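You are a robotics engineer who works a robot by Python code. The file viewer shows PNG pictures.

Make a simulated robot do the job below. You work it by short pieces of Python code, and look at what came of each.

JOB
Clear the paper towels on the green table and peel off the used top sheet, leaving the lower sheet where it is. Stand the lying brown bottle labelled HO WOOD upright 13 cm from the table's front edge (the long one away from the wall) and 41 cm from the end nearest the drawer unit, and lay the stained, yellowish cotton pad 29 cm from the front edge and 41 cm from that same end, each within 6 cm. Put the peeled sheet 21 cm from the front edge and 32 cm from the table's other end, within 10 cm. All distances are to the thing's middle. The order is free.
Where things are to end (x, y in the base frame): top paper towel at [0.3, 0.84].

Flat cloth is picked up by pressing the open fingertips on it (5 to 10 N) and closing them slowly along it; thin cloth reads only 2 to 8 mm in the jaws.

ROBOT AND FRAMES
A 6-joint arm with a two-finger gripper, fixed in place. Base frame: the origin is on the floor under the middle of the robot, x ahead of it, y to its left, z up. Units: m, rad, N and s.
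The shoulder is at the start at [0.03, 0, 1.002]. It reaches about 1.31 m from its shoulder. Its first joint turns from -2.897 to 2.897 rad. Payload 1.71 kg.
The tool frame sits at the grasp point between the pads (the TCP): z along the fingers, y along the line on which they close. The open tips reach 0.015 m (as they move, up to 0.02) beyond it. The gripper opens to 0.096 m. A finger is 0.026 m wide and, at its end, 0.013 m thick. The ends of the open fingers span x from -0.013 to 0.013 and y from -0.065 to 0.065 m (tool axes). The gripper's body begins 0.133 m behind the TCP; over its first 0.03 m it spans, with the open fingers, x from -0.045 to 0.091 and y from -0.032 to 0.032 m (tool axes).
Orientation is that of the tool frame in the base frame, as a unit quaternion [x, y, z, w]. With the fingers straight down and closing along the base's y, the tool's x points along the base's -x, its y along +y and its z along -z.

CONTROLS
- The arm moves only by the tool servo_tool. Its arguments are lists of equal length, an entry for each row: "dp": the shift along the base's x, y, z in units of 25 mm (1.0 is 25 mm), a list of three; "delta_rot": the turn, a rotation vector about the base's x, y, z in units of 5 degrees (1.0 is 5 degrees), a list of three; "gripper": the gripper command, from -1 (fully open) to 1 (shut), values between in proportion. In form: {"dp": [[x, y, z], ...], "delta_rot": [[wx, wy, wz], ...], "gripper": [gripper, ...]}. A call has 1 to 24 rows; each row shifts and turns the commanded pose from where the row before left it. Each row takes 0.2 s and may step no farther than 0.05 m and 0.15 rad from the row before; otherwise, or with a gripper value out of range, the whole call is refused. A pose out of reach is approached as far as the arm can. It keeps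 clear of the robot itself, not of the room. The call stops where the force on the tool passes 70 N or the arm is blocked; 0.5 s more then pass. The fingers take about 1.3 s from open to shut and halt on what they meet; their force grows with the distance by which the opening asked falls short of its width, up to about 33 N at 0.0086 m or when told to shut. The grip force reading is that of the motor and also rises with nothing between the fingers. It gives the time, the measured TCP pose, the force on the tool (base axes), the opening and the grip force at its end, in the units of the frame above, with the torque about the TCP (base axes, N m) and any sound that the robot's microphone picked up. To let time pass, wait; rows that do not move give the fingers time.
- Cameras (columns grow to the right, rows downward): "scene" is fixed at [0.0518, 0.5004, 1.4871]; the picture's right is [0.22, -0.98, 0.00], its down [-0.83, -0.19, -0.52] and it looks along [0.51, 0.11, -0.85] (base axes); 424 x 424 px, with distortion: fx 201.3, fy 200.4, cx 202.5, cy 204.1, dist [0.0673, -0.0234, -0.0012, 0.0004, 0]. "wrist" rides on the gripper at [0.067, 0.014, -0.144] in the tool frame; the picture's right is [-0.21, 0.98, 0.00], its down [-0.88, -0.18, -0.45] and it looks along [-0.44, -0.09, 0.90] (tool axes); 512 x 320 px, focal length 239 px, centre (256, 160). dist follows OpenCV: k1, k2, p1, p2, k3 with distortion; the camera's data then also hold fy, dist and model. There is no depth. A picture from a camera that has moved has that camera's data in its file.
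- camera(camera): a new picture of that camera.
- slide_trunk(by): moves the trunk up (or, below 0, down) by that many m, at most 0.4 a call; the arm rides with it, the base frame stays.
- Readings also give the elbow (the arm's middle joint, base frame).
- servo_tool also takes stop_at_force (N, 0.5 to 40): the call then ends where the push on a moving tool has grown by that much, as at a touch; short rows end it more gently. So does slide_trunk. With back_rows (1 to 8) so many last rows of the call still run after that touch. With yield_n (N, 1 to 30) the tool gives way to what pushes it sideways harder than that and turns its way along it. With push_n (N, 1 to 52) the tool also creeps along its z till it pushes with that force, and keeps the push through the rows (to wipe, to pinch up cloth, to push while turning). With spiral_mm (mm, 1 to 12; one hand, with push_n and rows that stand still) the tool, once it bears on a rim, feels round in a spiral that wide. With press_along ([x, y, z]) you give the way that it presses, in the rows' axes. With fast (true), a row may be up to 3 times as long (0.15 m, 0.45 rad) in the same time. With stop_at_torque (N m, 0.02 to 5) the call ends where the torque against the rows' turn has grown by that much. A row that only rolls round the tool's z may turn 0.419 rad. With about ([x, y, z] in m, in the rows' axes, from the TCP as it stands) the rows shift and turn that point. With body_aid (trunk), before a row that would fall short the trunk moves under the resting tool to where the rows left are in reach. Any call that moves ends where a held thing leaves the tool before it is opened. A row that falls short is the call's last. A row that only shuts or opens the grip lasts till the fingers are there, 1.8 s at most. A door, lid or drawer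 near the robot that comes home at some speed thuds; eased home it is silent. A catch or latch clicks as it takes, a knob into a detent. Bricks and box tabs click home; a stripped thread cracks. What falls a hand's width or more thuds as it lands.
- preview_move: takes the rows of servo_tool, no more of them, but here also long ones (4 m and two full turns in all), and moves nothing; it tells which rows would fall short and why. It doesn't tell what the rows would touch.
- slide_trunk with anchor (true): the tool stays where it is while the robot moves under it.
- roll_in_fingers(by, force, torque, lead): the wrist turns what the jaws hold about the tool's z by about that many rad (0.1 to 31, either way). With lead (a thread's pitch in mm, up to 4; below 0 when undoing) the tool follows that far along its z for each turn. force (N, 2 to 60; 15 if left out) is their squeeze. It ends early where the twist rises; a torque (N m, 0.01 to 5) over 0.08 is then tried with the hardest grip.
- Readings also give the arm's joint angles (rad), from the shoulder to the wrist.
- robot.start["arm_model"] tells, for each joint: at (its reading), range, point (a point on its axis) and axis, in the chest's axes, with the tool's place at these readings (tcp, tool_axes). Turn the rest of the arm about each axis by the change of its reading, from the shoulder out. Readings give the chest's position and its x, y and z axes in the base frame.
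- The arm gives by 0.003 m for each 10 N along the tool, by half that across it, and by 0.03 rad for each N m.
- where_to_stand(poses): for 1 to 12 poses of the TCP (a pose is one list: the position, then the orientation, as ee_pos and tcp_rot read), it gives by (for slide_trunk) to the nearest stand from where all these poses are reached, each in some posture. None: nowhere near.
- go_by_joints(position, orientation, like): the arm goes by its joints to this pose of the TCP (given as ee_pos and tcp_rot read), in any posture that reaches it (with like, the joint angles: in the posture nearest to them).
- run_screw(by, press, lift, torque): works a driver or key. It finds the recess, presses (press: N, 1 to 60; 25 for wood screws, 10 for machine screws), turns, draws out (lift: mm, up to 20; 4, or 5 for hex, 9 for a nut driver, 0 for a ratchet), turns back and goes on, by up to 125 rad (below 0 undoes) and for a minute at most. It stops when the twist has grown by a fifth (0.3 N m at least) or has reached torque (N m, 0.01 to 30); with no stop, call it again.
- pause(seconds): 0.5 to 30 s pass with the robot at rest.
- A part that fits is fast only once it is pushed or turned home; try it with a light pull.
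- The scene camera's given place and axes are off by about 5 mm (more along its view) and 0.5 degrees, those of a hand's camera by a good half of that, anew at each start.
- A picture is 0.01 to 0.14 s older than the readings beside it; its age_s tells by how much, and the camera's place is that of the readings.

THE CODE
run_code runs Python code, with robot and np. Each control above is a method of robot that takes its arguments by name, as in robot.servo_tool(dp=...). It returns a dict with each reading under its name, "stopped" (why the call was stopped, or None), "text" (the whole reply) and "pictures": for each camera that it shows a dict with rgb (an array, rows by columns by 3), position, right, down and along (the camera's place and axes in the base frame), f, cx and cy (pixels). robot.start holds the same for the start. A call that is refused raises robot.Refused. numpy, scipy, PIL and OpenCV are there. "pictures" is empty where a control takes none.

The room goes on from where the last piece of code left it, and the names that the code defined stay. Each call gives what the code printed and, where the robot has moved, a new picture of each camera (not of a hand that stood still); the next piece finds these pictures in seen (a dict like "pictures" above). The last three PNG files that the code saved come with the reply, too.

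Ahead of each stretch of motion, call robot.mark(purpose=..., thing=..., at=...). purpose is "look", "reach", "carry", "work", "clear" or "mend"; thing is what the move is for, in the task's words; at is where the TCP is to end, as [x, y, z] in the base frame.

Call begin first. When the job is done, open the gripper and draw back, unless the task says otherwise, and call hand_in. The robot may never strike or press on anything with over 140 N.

Request:
begin()

```text
The code runs in /workdir/runs/start0.
clock: 0.0
ee_pos: [0.374, 0.2955, 1.0013]
tcp_rot: [0.0, 1.0, 0.001, -0.001]
contact_force: [0.2, -1.4, 0.0]
ft_torque: [-0.02, -0.01, -0.02]
grip_width: 0.096
grasp_force: 0.1
joint angles: [-0.737, -0.112, 0.0, 2.114, -0.009, 1.559, 0.737]
elbow: [-0.0105, -0.0384, 1.4973]
trunk travel left (down, up): [-0.169, 0.221]
chest position: [0.0146, -0.0006, 1.002]
chest axes: [[0.9999, 0.0, -0.0155], [0.0, 1.0, -0.0001], [0.0155, 0.0001, 0.9999]]
at 0 s; pictures: scene, wrist
```

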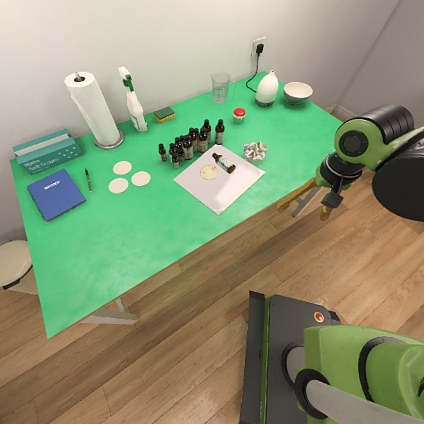

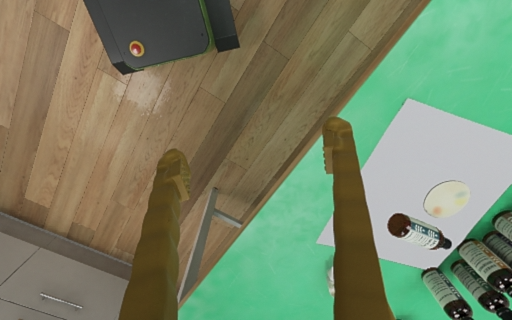

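```python
import numpy as np, cv2
from PIL import Image
s=robot.start
for k,v in s.items():
    if k!='pictures': print(k,v)
for c,p in s['pictures'].items():
    print(c,{k:v for k,v in p.items() if k!='rgb'})
im=s['pictures']['scene']['rgb']
Image.fromarray(im).resize((1272,1272),Image.LANCZOS).save('scene0.png')
Image.fromarray(im[110:230,140:290]).resize((1200,960),Image.BICUBIC).save('scene0c.png')
Image.fromarray(s['pictures']['wrist']['rgb']).resize((1536,960),Image.LANCZOS).save('wrist0.png')
```

```text
stopped None
text clock: 0.0
ee_pos: [0.374, 0.2955, 1.0013]
tcp_rot: [0.0, 1.0, 0.001, -0.001]
contact_force: [0.2, -1.4, 0.0]
ft_torque: [-0.02, -0.01, -0.02]
grip_width: 0.096
grasp_force: 0.1
joint angles: [-0.737, -0.112, 0.0, 2.114, -0.009, 1.559, 0.737]
elbow: [-0.0105, -0.0384, 1.4973]
trunk travel left (down, up): [-0.169, 0.221]
chest position: [0.0146, -0.0006, 1.002]
chest axes: [[0.9999, 0.0, -0.0155], [0.0, 1.0, -0.0001], [0.0155, 0.0001, 0.9999]]
clock 0.0
ee_pos [0.374, 0.2955, 1.0013]
tcp_rot [0.0, 1.0, 0.001, -0.001]
contact_force [0.2, -1.4, 0.0]
ft_torque [-0.02, -0.01, -0.02]
grip_width 0.096
grasp_force 0.1
joint angles [-0.737, -0.112, 0.0, 2.114, -0.009, 1.559, 0.737]
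elbow [-0.0105, -0.0384, 1.4973]
trunk travel left (down, up) [-0.169, 0.221]
chest position [0.0146, -0.0006, 1.002]
chest axes [[0.9999, 0.0, -0.0155], [0.0, 1.0, -0.0001], [0.0155, 0.0001, 0.9999]]
arm_model {'at': [-0.73723, -0.11118, 0.0, 2.11377, -0.0089, 1.55928, 0.73705], 'range': [[-2.86234, 2.86234], [-0.90757, 1.46608], [0.0, 0.0], [0.48869, 2.9147], [-2.86234, 2.86234], [-2.00713, 2.00713], [-3.00197, 3.00197]], 'point': [[0.0172, 0.0, -0.1773], [0.0144, -0.0001, 0.0006], [-0.0002, -0.0112, 0.1493], [-0.0343, -0.0373, 0.496], [0.2614, 0.2279, 0.2625], [0.3354, 0.2951, 0.2637], [0.3374, 0.2952, 0.1987]], 'axis': [[0.0155, 0.0001, -0.9999], [0.0, 0.0, 0.0], [0.0, 0.0, 0.0], [0.0, 0.0, 0.0], [0.7402, 0.6723, 0.0115], [-0.672, 0.7403, -0.0193], [0.03, 0.0012, -0.9996]], 'slides': [False, False, False, False, False, False, False], 'tcp': [0.343, 0.2954, 0.0118], 'tool_axes': [[-0.9996, -0.0003, -0.03], [-0.0003, 1.0, 0.0012], [0.03, 0.0012, -0.9996]]}
scene {'position': array([0.0518, 0.5004, 1.4871]), 'right': array([ 0.2207, -0.9753,  0.    ]), 'down': array([-0.8333, -0.1885, -0.5197]), 'along': array([ 0.5069,  0.1147, -0.8543]), 'f': 201.3, 'cx': 202.5, 'cy': 204.1, 'fy': 200.4, 'dist': array([ 0.0673, -0.0234, -0.0012,  0.0004,  0.    ]), 'model': 'radial', 'age_s': 0.033}
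wrist {'position': array([0.3074, 0.3097, 1.1463]), 'right': array([0.2051, 0.9787, 0.0017]), 'down': array([ 0.8769, -0.1846,  0.4438]), 'along': array([ 0.4347, -0.0896, -0.8961]), 'f': 239.0, 'cx': 256.0, 'cy': 160.0, 'age_s': 0.024}
at 0 s; pictures: scene0.png, scene0c.png, wrist0.png
```

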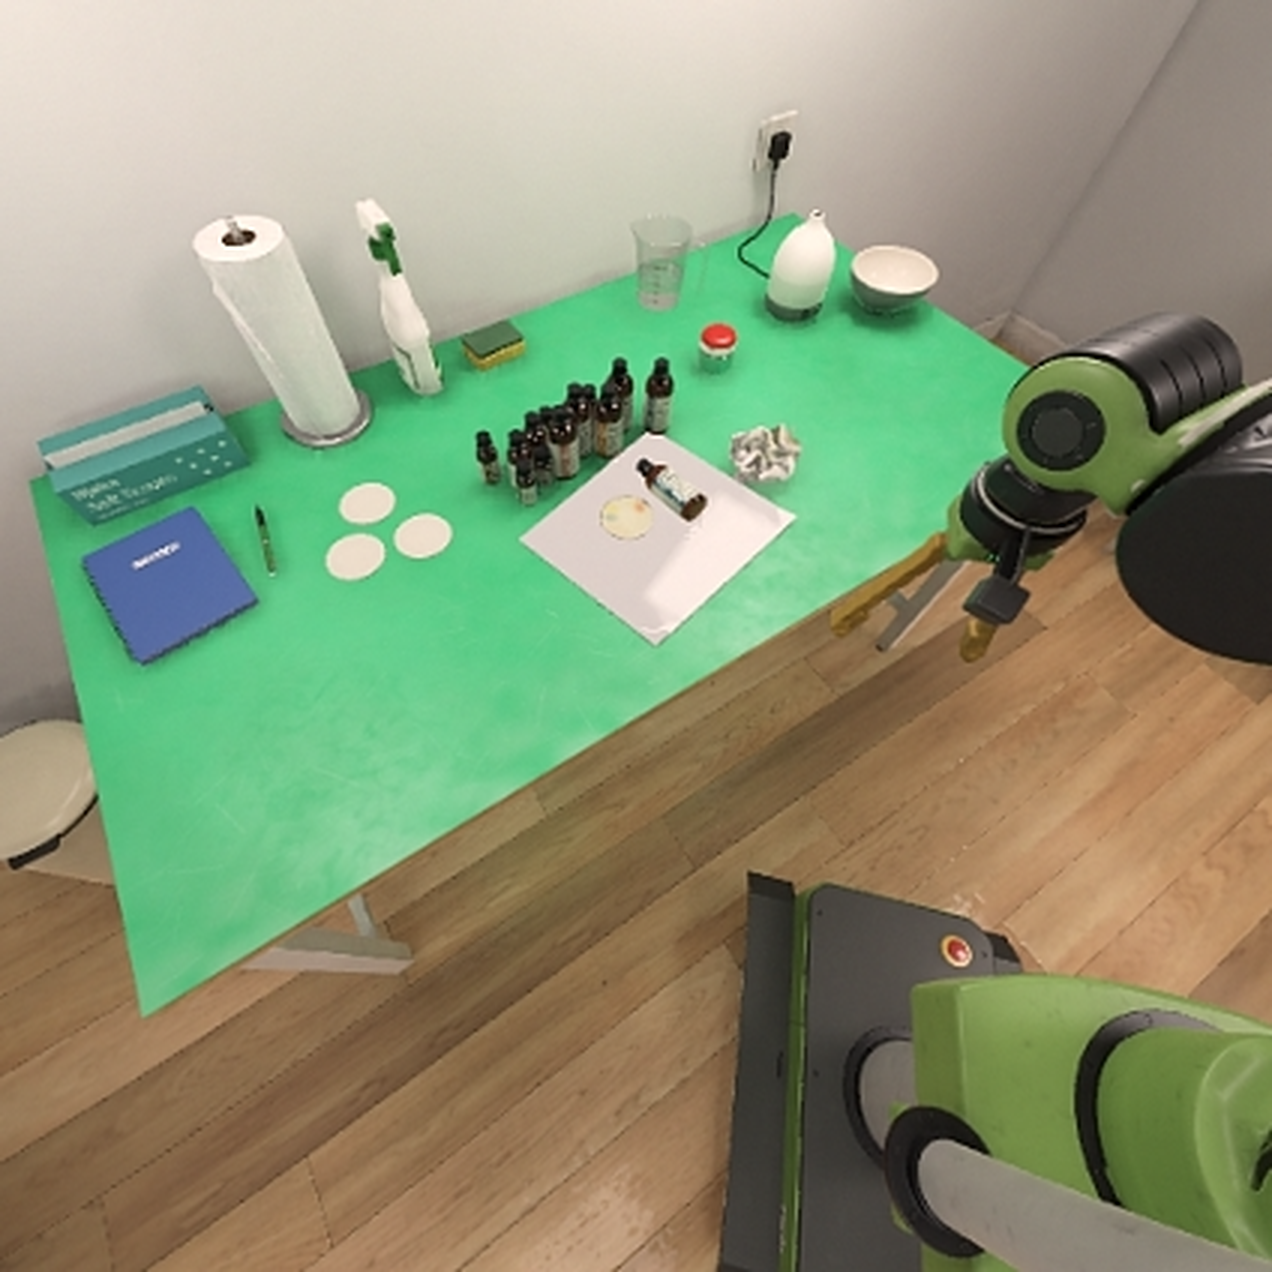

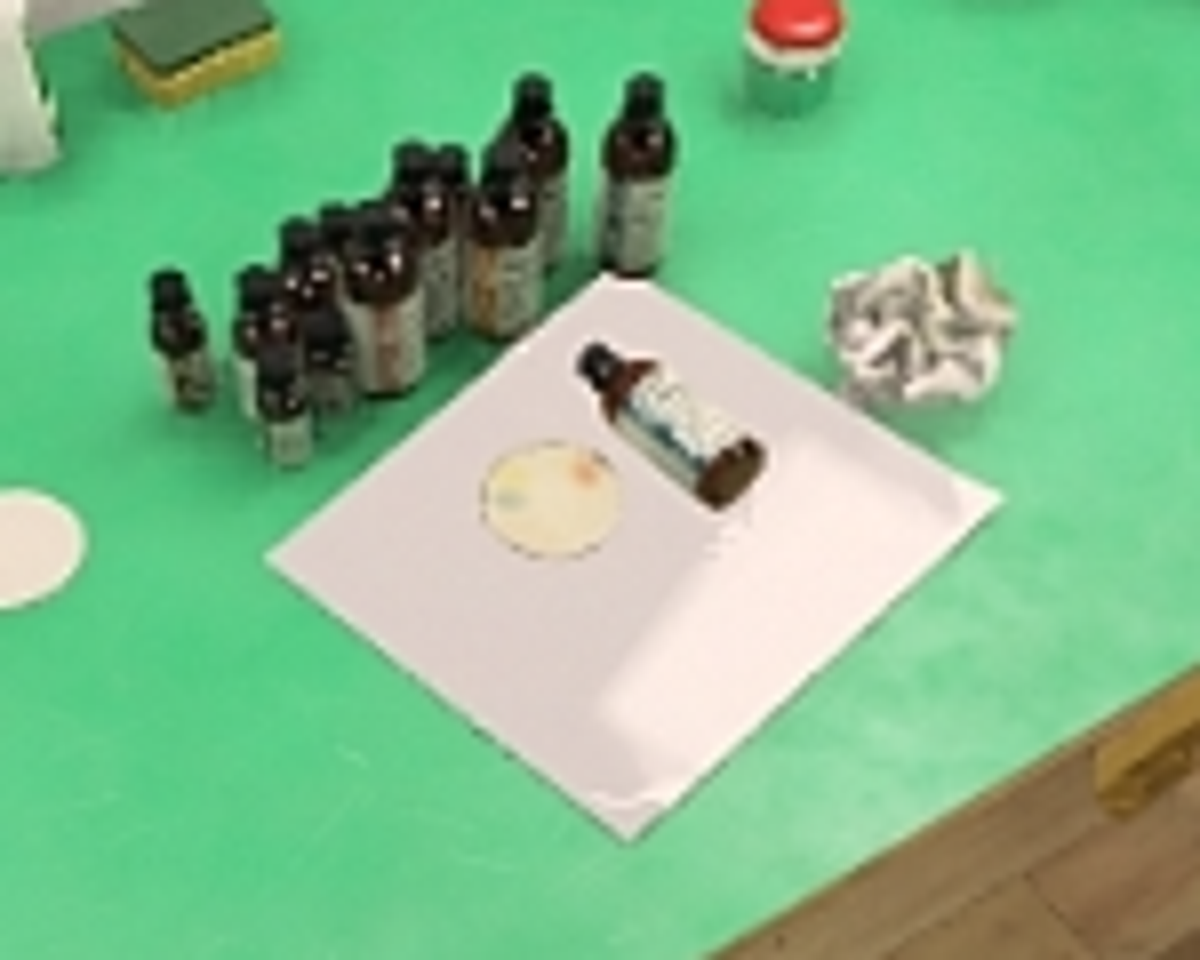

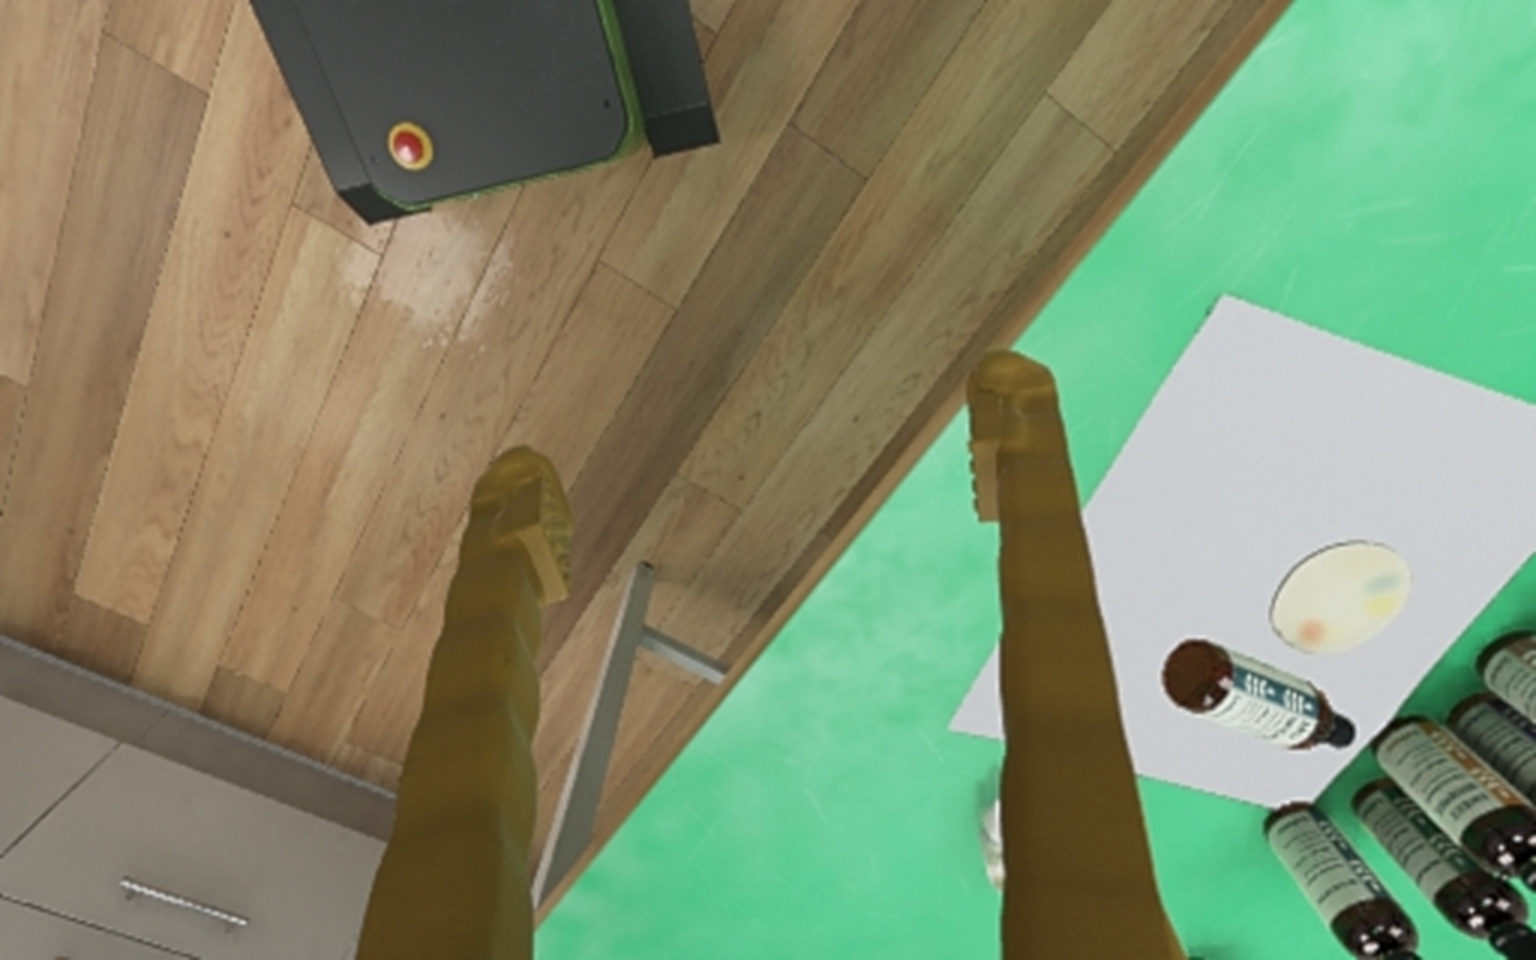

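```python
from scipy.spatial.transform import Rotation as R
S0=s['pictures']['scene']; W0=s['pictures']['wrist']
def ray(p,u,v):
    if 'dist' in p and p.get('dist') is not None:
        K=np.array([[p['f'],0,p['cx']],[0,p.get('fy',p['f']),p['cy']],[0,0,1]])
        x,y=cv2.undistortPoints(np.array([[[u,v]]],float),K,np.array(p['dist'],float))[0,0]
    else:
        x=(u-p['cx'])/p['f']; y=(v-p['cy'])/p['f']
    d=x*np.array(p['right'])+y*np.array(p['down'])+np.array(p['along'])
    return np.array(p['position']),d/np.linalg.norm(d)
def onz(p,u,v,z):
    o,d=ray(p,u,v); return o+d*(z-o[2])/d[2]
def proj(p,P):
    P=np.atleast_2d(P)-np.array(p['position'])
    z=P@np.array(p['along']); x=P@np.array(p['right'])/z; y=P@np.array(p['down'])/z
    if p.get('dist') is not None:
        k1,k2,p1,p2,k3=p['dist']; r2=x*x+y*y; a=1+k1*r2+k2*r2**2+k3*r2**3
        x,y=x*a+2*p1*x*y+p2*(r2+2*x*x), y*a+p1*(r2+2*y*y)+2*p2*x*y
    return np.stack([p['f']*x+p['cx'],p.get('fy',p['f'])*y+p['cy']],-1)
def tri(obs):
    A=np.zeros((3,3));b=np.zeros(3);rs=[]
    for p,u,v in obs:
        o,d=ray(p,u,v);M=np.eye(3)-np.outer(d,d);A+=M;b+=M@o;rs.append((o,M))
    X=np.linalg.solve(A,b)
    return X,[float(np.linalg.norm(M@(X-o))) for o,M in rs]
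np.set_printoptions(precision=4,suppress=True)
sc=lambda u,v:(S0,u/8+140-.5,v/8+110-.5)
s3=lambda u,v:(S0,u/3-.5,v/3-.5)
w3=lambda u,v:(W0,u/3-.5,v/3-.5)
print('FL',tri([sc(630,843),w3(1224,294)]))
print('FR',tri([sc(1003,497),w3(948,730)]))
print('pad',tri([sc(550,498),w3(1340,597)]))
print('stain',tri([sc(585,470),w3(1311,632)]))
print('bot base',tri([sc(732,474),w3(1195,677)]))
print('bot cap',tri([sc(595,362),w3(1340,732)]))
# averaged scene picture
ims=[robot.camera(camera='scene')['pictures']['scene']['rgb'].astype(float) for i in range(4)]
Savg=np.mean(ims,0).astype(np.uint8)
```

```text
FL (array([0.4326, 0.5219, 0.7794]), [0.0035176794767475257, 0.003517679476747529])
FR (array([0.7146, 0.3558, 0.7649]), [0.0008173401067473145, 0.0008173401067476317])
pad (array([0.6455, 0.6087, 0.775 ]), [0.0035054201998026575, 0.0035054201998027477])
stain (array([0.6698, 0.5933, 0.7758]), [0.003483151764264141, 0.003483151764264264])
bot base (array([0.6704, 0.51  , 0.7952]), [0.001532252100917788, 0.0015322521009179244])
bot cap (array([0.7303, 0.6005, 0.8027]), [0.001884558736552025, 0.0018845587365520333])
at 0 s; pictures: none, as the robot has not moved
```

```python
for z in (0.76,0.77,0.78):
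    c={n:onz(*s3(*uv),z) for n,uv in dict(FL=(143,1018),BL=(29,481),BR=(793,213),R1=(1020,360),F1=(830,604),F2=(500,802)).items()}
    print(z,c)
    print(' depth',np.linalg.norm(c['FL']-c['BL']),'len',np.linalg.norm(c['BR']-c['BL']))
    e=c['F1']-c['FL'];e/=np.linalg.norm(e);n=np.array([-e[1],e[0],0])
    print(' e',e,np.degrees(np.arctan2(e[1],e[0])),'wrist edge offs',[(onz(*w3(*uv),z)-c['FL'])@n for uv in [(1296,0),(1010,348),(800,603),(537,930)]])
    print(' table coords',{k:np.round([(v-c['FL'])@e,(v-c['FL'])@n],3) for k,v in c.items()})
    print(' target',c['FL']+.32*e+.21*n)
def topview(p,z,x0,x1,y0,y1,res,rgb=None,grid=0.1):
    # picture: up = +x, left = +y
    xs=np.arange(x1,x0,-res);ys=np.arange(y1,y0,-res)
    X,Y=np.meshgrid(xs,ys,indexing='ij')
    P=np.stack([X,Y,np.full_like(X,z)],-1).reshape(-1,3)
    uv=proj(p,P).reshape(len(xs),len(ys),2).astype(np.float32)
    bad=((P-p['position'])@p['along']).reshape(X.shape)<0.01
    uv[bad]=-10
    o=cv2.remap(np.ascontiguousarray(p['rgb'] if rgb is None else rgb),uv[...,0],uv[...,1],cv2.INTER_CUBIC)
    if grid:
        g=o.copy()
        for x in np.arange(np.ceil(x0/grid)*grid,x1,grid):
            r=int(round((x1-x)/res));cv2.line(g,(0,r),(o.shape[1],r),(0,0,255),1)
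        for y in np.arange(np.ceil(y0/grid)*grid,y1,grid):
            r=int(round((y1-y)/res));cv2.line(g,(r,0),(r,o.shape[0]),(0,0,255),1)
        o=cv2.addWeighted(o,.7,g,.3,0)
        for x in np.arange(np.ceil(x0/grid)*grid,x1,grid):
            cv2.putText(o,'x%.2f'%x,(2,int((x1-x)/res)-2),0,.45,(255,0,0),1)
        for y in np.arange(np.ceil(y0/grid)*grid,y1,grid):
            cv2.putText(o,'y%.2f'%y,(int((y1-y)/res)+2,12),0,.45,(255,0,0),1)
    return o
Image.fromarray(topview(S0,0.77,-0.2,1.5,-0.3,1.5,0.0015,Savg)).save('top.png')
Image.fromarray(topview(S0,0.77,0.35,1.05,0.05,0.9,0.0007,Savg,0.05)).save('top2.png')
Image.fromarray(topview(W0,0.77,0.35,1.05,0.05,0.9,0.0007,None,0.05)).save('top3.png')
```

```text
0.76 {'FL': array([-0.0678,  0.9377,  0.76  ]), 'BL': array([0.5197, 1.53  , 0.76  ]), 'BR': array([1.6109, 0.4278, 0.76  ]), 'R1': array([ 1.1747, -0.0095,  0.76  ]), 'F1': array([0.5677, 0.2975, 0.76  ]), 'F2': array([0.2009, 0.6657, 0.76  ])}
 depth 0.8342812162176908 len 1.5509831547182968
 e [ 0.7045 -0.7097  0.    ] -45.208433463154286 wrist edge offs [np.float64(-0.005190136153276798), np.float64(-0.004849606726487068), np.float64(-0.004723451892934735), np.float64(0.0001108251978782827)]
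 table coords {'FL': array([0., 0.]), 'BL': array([-0.006,  0.834]), 'BR': array([1.545, 0.832]), 'R1': array([1.548, 0.214]), 'F1': array([0.902, 0.   ]), 'F2': array([ 0.382, -0.001])}
 target [0.3067 0.8586 0.76  ]
0.77 {'FL': array([-0.0662,  0.9317,  0.77  ]), 'BL': array([0.5133, 1.5159, 0.77  ]), 'BR': array([1.5894, 0.4288, 0.77  ]), 'R1': array([ 1.1592, -0.0025,  0.77  ]), 'F1': array([0.5606, 0.3003, 0.77  ]), 'F2': array([0.1988, 0.6634, 0.77  ])}
 depth 0.8228071243978903 len 1.5296520702083491
 e [ 0.7045 -0.7097  0.    ] -45.208433463154286 wrist edge offs [np.float64(-0.006546448828619033), np.float64(-0.006214734556548179), np.float64(-0.00609184544480682), np.float64(-0.0013827114316745678)]
 table coords {'FL': array([0., 0.]), 'BL': array([-0.006,  0.823]), 'BR': array([1.523, 0.821]), 'R1': array([1.526, 0.211]), 'F1': array([0.89, 0.  ]), 'F2': array([ 0.377, -0.001])}
 target [0.3083 0.8525 0.77  ]
0.78 {'FL': array([-0.0645,  0.9257,  0.78  ]), 'BL': array([0.5068, 1.5017, 0.78  ]), 'BR': array([1.568 , 0.4298, 0.78  ]), 'R1': array([1.1438, 0.0045, 0.78  ]), 'F1': array([0.5535, 0.3031, 0.78  ]), 'F2': array([0.1968, 0.6611, 0.78  ])}
 depth 0.8113330325780899 len 1.508320985698401
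 e [ 0.7045 -0.7097  0.    ] -45.20843346315428 wrist edge offs [np.float64(-0.007902761503961377), np.float64(-0.007579862386609289), np.float64(-0.00746023899667885), np.float64(-0.0028762480612274186)]
 table coords {'FL': array([0., 0.]), 'BL': array([-0.006,  0.811]), 'BR': array([1.502, 0.809]), 'R1': array([1.505, 0.209]), 'F1': array([0.877, 0.   ]), 'F2': array([ 0.372, -0.001])}
 target [0.31   0.8465 0.78  ]
at 0 s; pictures: top.png, top2.png, top3.png
```

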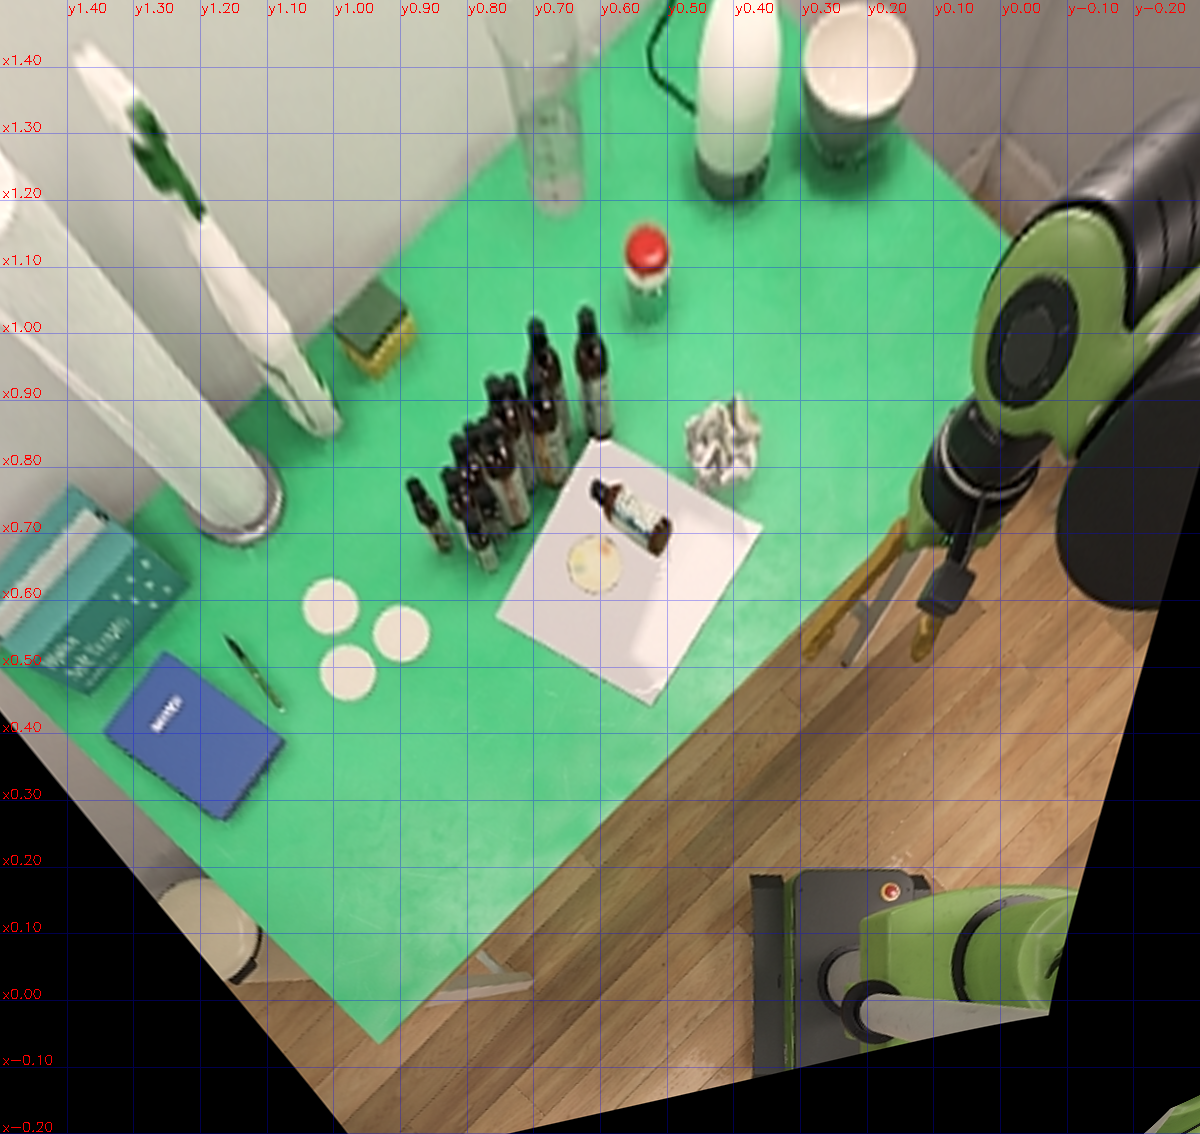

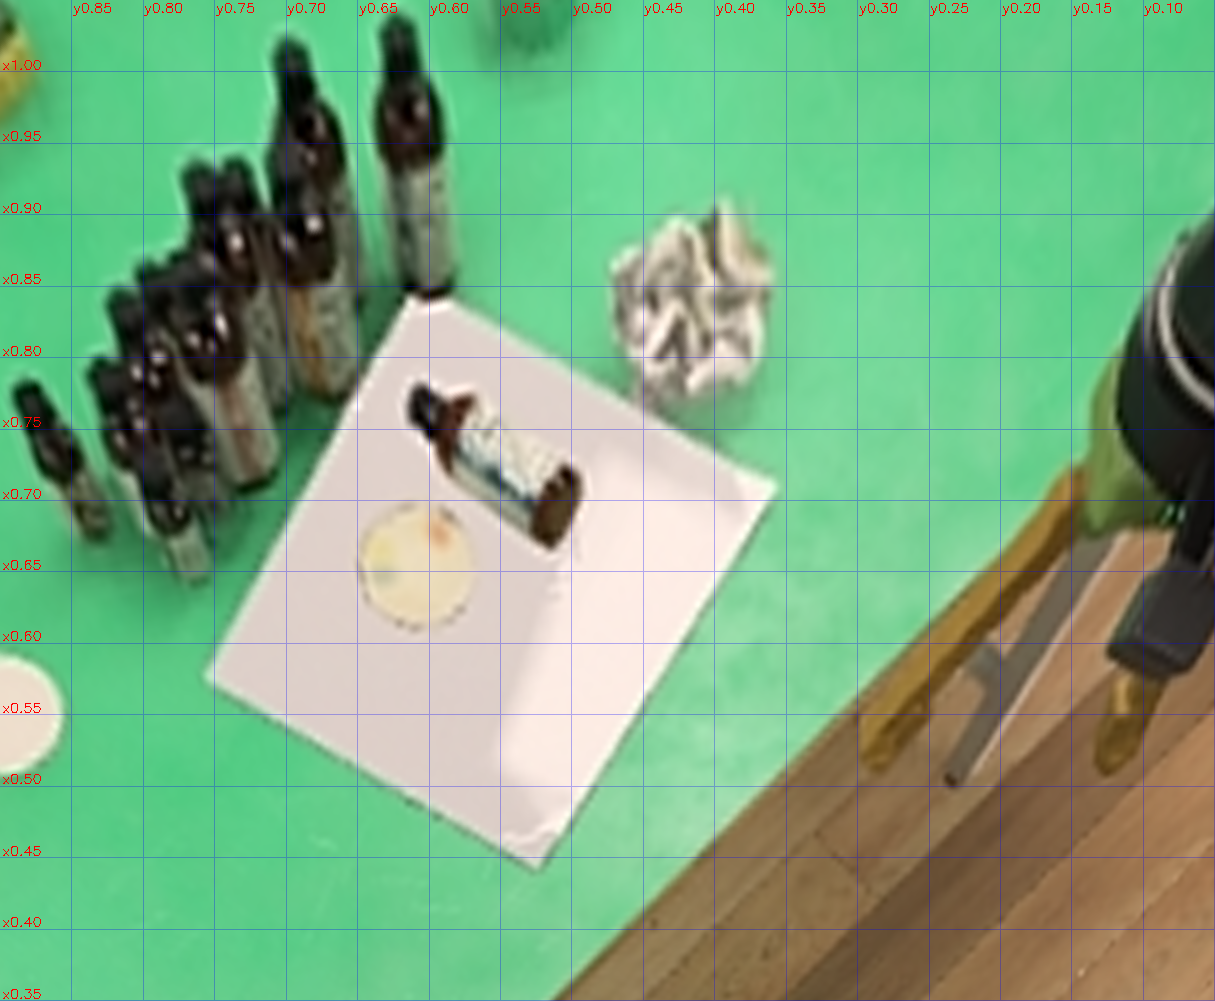

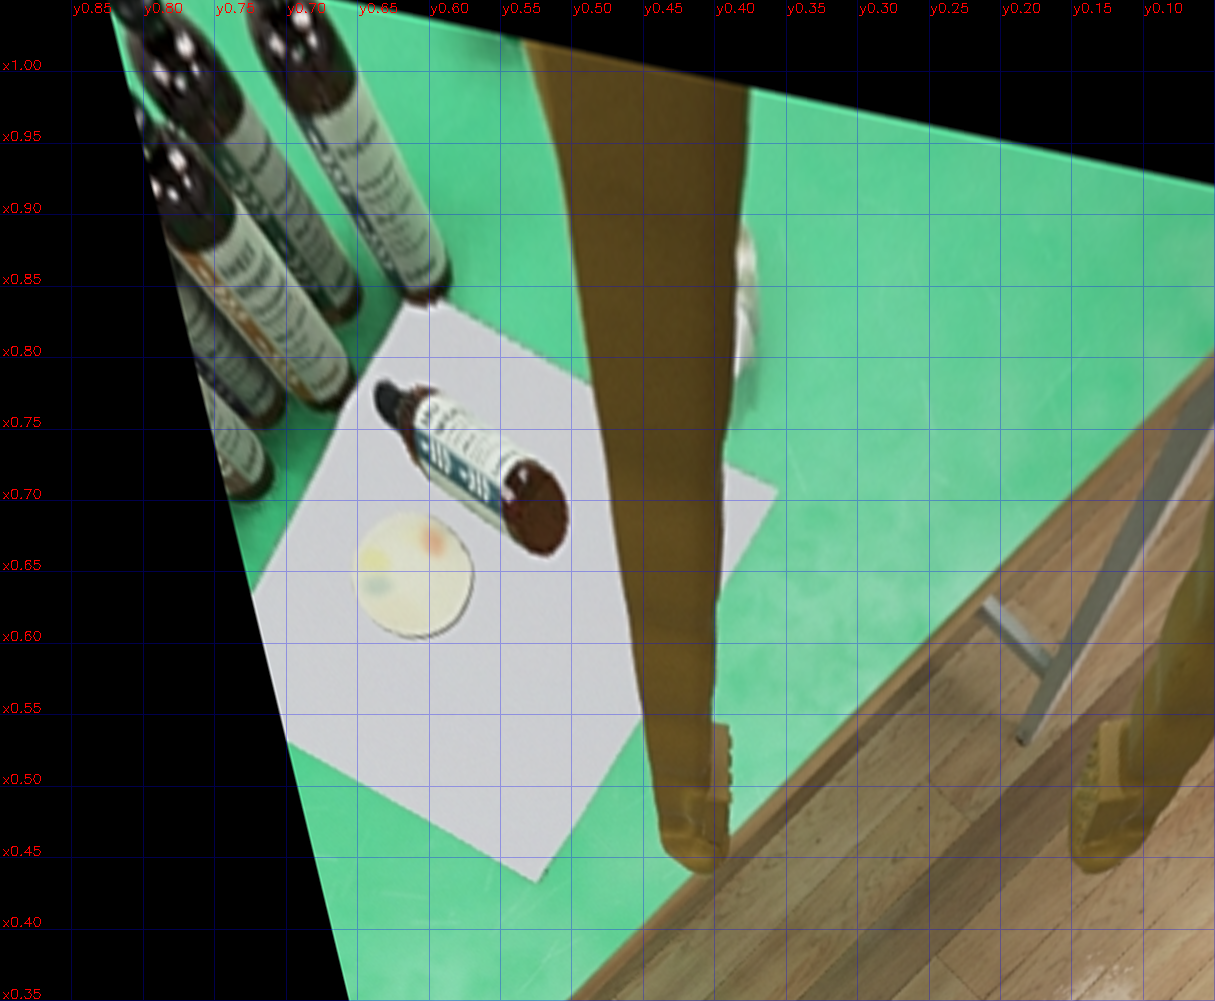

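```python
ZT=0.775
FL=np.array([-0.0675,0.925,0]);e=np.array([0.7045,-0.7097,0]);n=np.array([0.7097,0.7045,0])
Ltab=1.51
tb=FL+(Ltab-.41)*e+.13*n; tp=FL+(Ltab-.41)*e+.29*n
print(tb,tp,FL+.32*e+.21*n)
def ori(yaw,tilt):
    # yaw: heading (deg) away from the camera side; tilt>0: fingers point along heading
    R0=R.from_matrix(np.array([[-1,0,0],[0,1,0],[0,0,-1.]]).T)
    return R.from_euler('z',yaw,degrees=True)*R.from_euler('y',-tilt,degrees=True)*R0
print(ori(0,30).apply([0,0,1]))
pose=lambda p,r:[float(x) for x in list(p)+list(r.as_quat())]
for th in (15,20,25,30):
    P=[pose([.695,.547,ZT+.027],ori(56,-th)),pose([.695,.547,ZT+.14],ori(56,-th)),pose([tb[0],tb[1],ZT+.05],ori(30,90-th)),
       pose([.645,.609,ZT+.015],ori(45,0)),pose([tp[0],tp[1],ZT+.02],ori(25,0)),pose([.6,.58,ZT+.36],ori(45,0)),pose([.2,.94,ZT+.02],ori(60,0))]
    print(th,robot.where_to_stand(poses=P)['text'])
    for q in P[:3]: print('    ',robot.where_to_stand(poses=[q])['text'])
c=Savg[135:225,165:275].astype(float)
c=np.clip((c-170)*3,0,255).astype(np.uint8)
Image.fromarray(c).resize((1100,900),Image.BICUBIC).save('a.png')
Image.fromarray(W0['rgb'][170:320,370:512]).resize((1136,1200),Image.BICUBIC).save('b.png')
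```

```text
[0.7997 0.2359 0.    ] [0.9133 0.3486 0.    ] [0.307  0.8458 0.    ]
[ 0.5    0.    -0.866]
15 by: -0.1
     by: 0.0
     by: 0.1
     by: -0.1
20 by: 0.0
     by: 0.0
     by: 0.1
     by: 0.0
25 by: 0.0
     by: 0.0
     by: 0.1
     by: 0.0
30 by: None
     by: None
     by: None
     by: 0.0
at 0 s; pictures: scene, wrist, a.png, b.png
```

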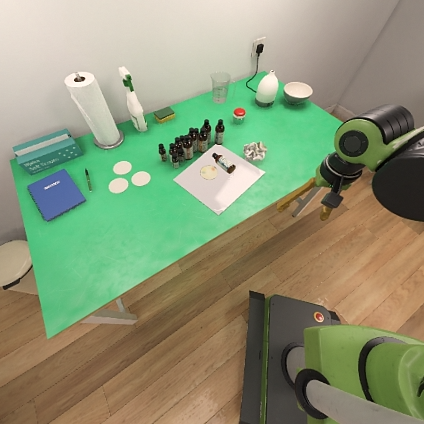

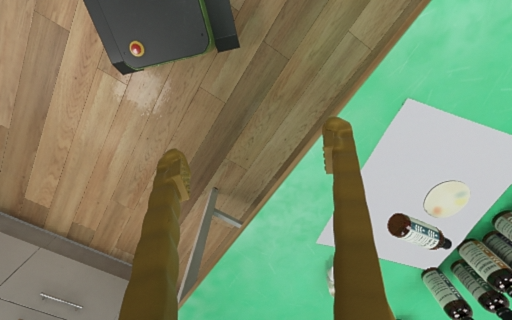

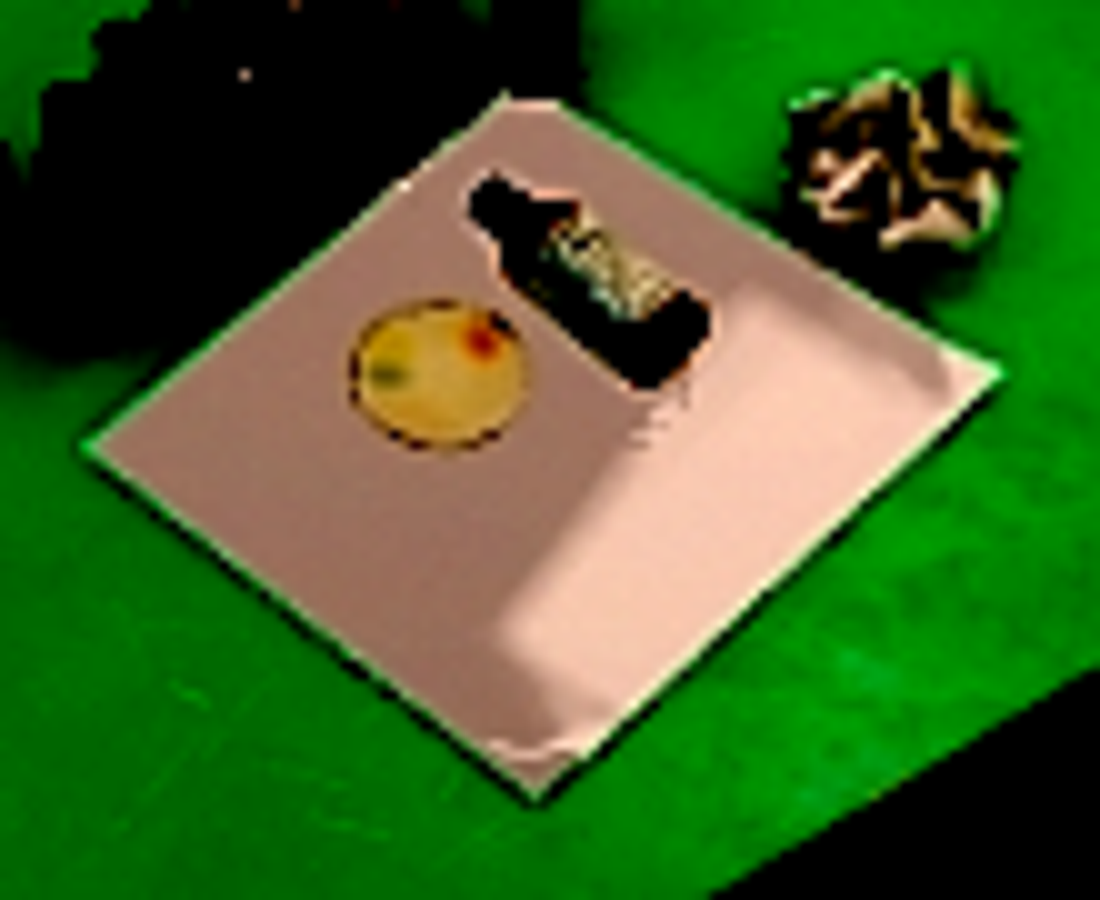

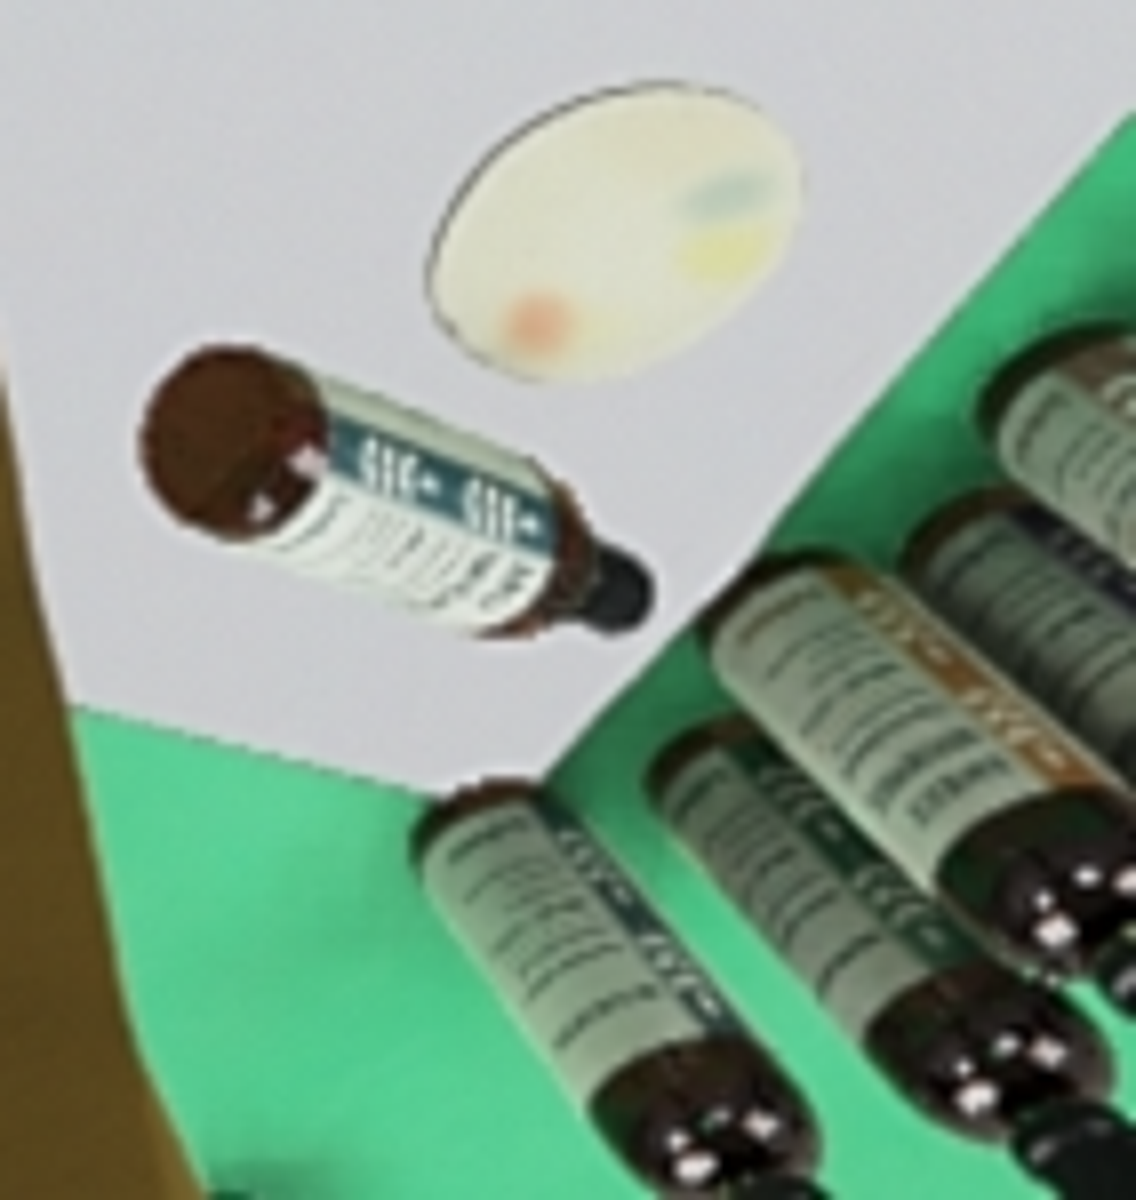

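```python
from scipy.spatial.transform import Slerp
from scipy.interpolate import PchipInterpolator, CubicSpline
last=dict(s)
G=[-1.0]
def g_of(w): return float(np.clip(1-2*w/0.096,-1,1))
def cur(): return np.array(last['ee_pos'],float),R.from_quat(last['tcp_rot'])
def plan(way,p0=None,r0=None,vmax=0.04,wmax=0.13,nmin=3,smooth=0.12):
    if p0 is None: p0,r0=cur()
    P=np.array([p0]+[np.array(w[0],float) for w in way]); Rs=R.concatenate([r0]+[w[1] for w in way])
    seg=[max(np.linalg.norm(P[i+1]-P[i])/vmax,(Rs[i+1]*Rs[i].inv()).magnitude()/wmax,1e-3) for i in range(len(way))]
    t=np.r_[0,np.cumsum(seg)];T=t[-1]
    f=PchipInterpolator(t,P,axis=0) if len(way)>1 else (lambda x:P[0]+np.outer(x/T,P[1]-P[0]))
    sl=Slerp(t,Rs)
    N=max(nmin,int(np.ceil(T)))
    while True:
        w=np.minimum(np.minimum(np.arange(1,N+1)/2.5,np.arange(N,0,-1)/3.0),1); u=np.clip(np.r_[0,np.cumsum(w)]/w.sum()*T,0,T)
        pp=f(u);rr=sl(u)
        dp=np.diff(pp,axis=0);dr=np.array([(rr[i+1]*rr[i].inv()).as_rotvec() for i in range(N)])
        if np.linalg.norm(dp,axis=1).max()<=min(vmax*1.15,.0495) and np.linalg.norm(dr,axis=1).max()<=min(wmax*1.1,.149): break
        N+=1
    return dp,dr
def rows(dp,dr,g):
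    g=[g]*len(dp) if np.isscalar(g) else g
    return dict(dp=(np.array(dp)/.025).tolist(),delta_rot=(np.array(dr)/np.radians(5)).tolist(),gripper=[float(x) for x in g])
def servo(dp,dr,g,quiet=False,**kw):
    global last
    a=rows(dp,dr,g)
    last=robot.servo_tool(**a,**kw);G[0]=a['gripper'][-1]
    if not quiet: print(last['text'])
    return last
def go(way,g=None,kw={},**k):
    dp,dr=plan(way,**k)
    g=G[0] if g is None else g
    gs=[g]*len(dp) if np.isscalar(g) else g
    for i in range(0,len(dp),24):
        r=servo(dp[i:i+24],dr[i:i+24],gs[i:i+24],quiet=i+24<len(dp),**kw)
        if r['stopped']: print('STOP',r['stopped']);break
    return r
def prev(way):
    p,r=cur();dp=[];dr=[]
    for q,rr in way:
        dp.append(np.array(q)-p);dr.append((rr*r.inv()).as_rotvec());p=np.array(q,float);r=rr
    print(robot.preview_move(**rows(dp,dr,G[0]))['text'])
for th in (20,23):
  for yw in (20,35,45):
    print(th,yw)
    prev([([.695,.547,ZT+.11],ori(56,-th)),([.695,.547,ZT+.027],ori(56,-th)),([.685,.53,ZT+.13],ori(56,-th+10)),([.73,.37,ZT+.17],ori(50,30)),([tb[0],tb[1],ZT+.1],ori(yw,90-th)),([tb[0],tb[1],ZT+.05],ori(yw,90-th)),
         (np.array([tb[0],tb[1],ZT+.05])-.08*ori(yw,90-th).apply([0,0,1]),ori(yw,90-th))])
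```

```text
20 20
would fall short: row 7 (row 7: joint 3 at its end (1 is at the shoulder); short by 0.047 m and 0.0 rad; the last pose is in reach with the trunk moved by -0.05 m; with body_aid the robot looks for a place from which the rows are in reach)
20 35
every row is in reach
20 45
every row is in reach
23 20
every row is in reach
23 35
every row is in reach
23 45
every row is in reach
at 0 s; pictures: scene, wrist
```

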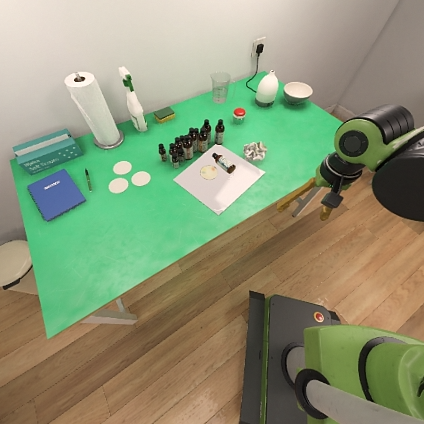

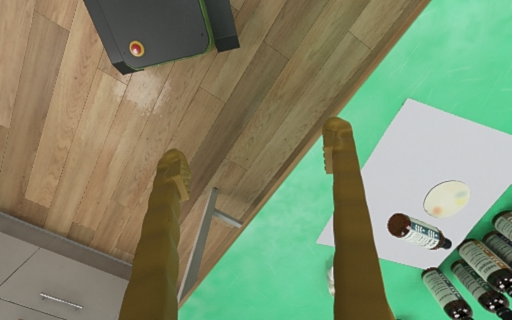

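```python
TH=23
robot.mark(purpose='reach',thing='lying brown bottle labelled HO WOOD',at=[.695,.547,ZT+.027])
go([([.695,.547,ZT+.105],ori(56,-TH))],g=g_of(0.08))
def cam(c,nn=4):
    ps=[robot.camera(camera=c)['pictures'][c] for i in range(nn)]
    p=dict(ps[-1]);p['rgb']=np.mean([q['rgb'].astype(float) for q in ps[1:]],0).astype(np.uint8);return p
def show(p,name,k=3,box=None):
    im=p['rgb'] if box is None else p['rgb'][box[1]:box[3],box[0]:box[2]]
    Image.fromarray(im).resize((im.shape[1]*k,im.shape[0]*k),Image.BICUBIC).save(name)
W1=cam('wrist');S1=cam('scene');show(W1,'w.png');show(S1,'s.png',6,(130,50,330,230))
```

```text
clock: 3.6
ee_pos: [0.6956, 0.5466, 0.8817]
tcp_rot: [-0.461, 0.864, -0.092, -0.177]
contact_force: [0.1, -0.2, -0.3]
ft_torque: [0.03, 0.03, 0.01]
grip_width: 0.0798
grasp_force: 0.0
joint angles: [-0.73, 0.965, 0.0, 1.929, -0.112, 1.948, -0.272]
elbow: [0.3371, 0.272, 1.2862]
joints allow a turn about the tool's z of: [3.142, -2.618]
trunk travel left (down, up): [-0.169, 0.221]
chest position: [0.0149, -0.0005, 1.002]
chest axes: [[0.9999, 0.0, -0.0159], [0.0, 1.0, -0.0002], [0.0159, 0.0002, 0.9999]]
at 4 s; pictures: scene, wrist, w.png, s.png
```

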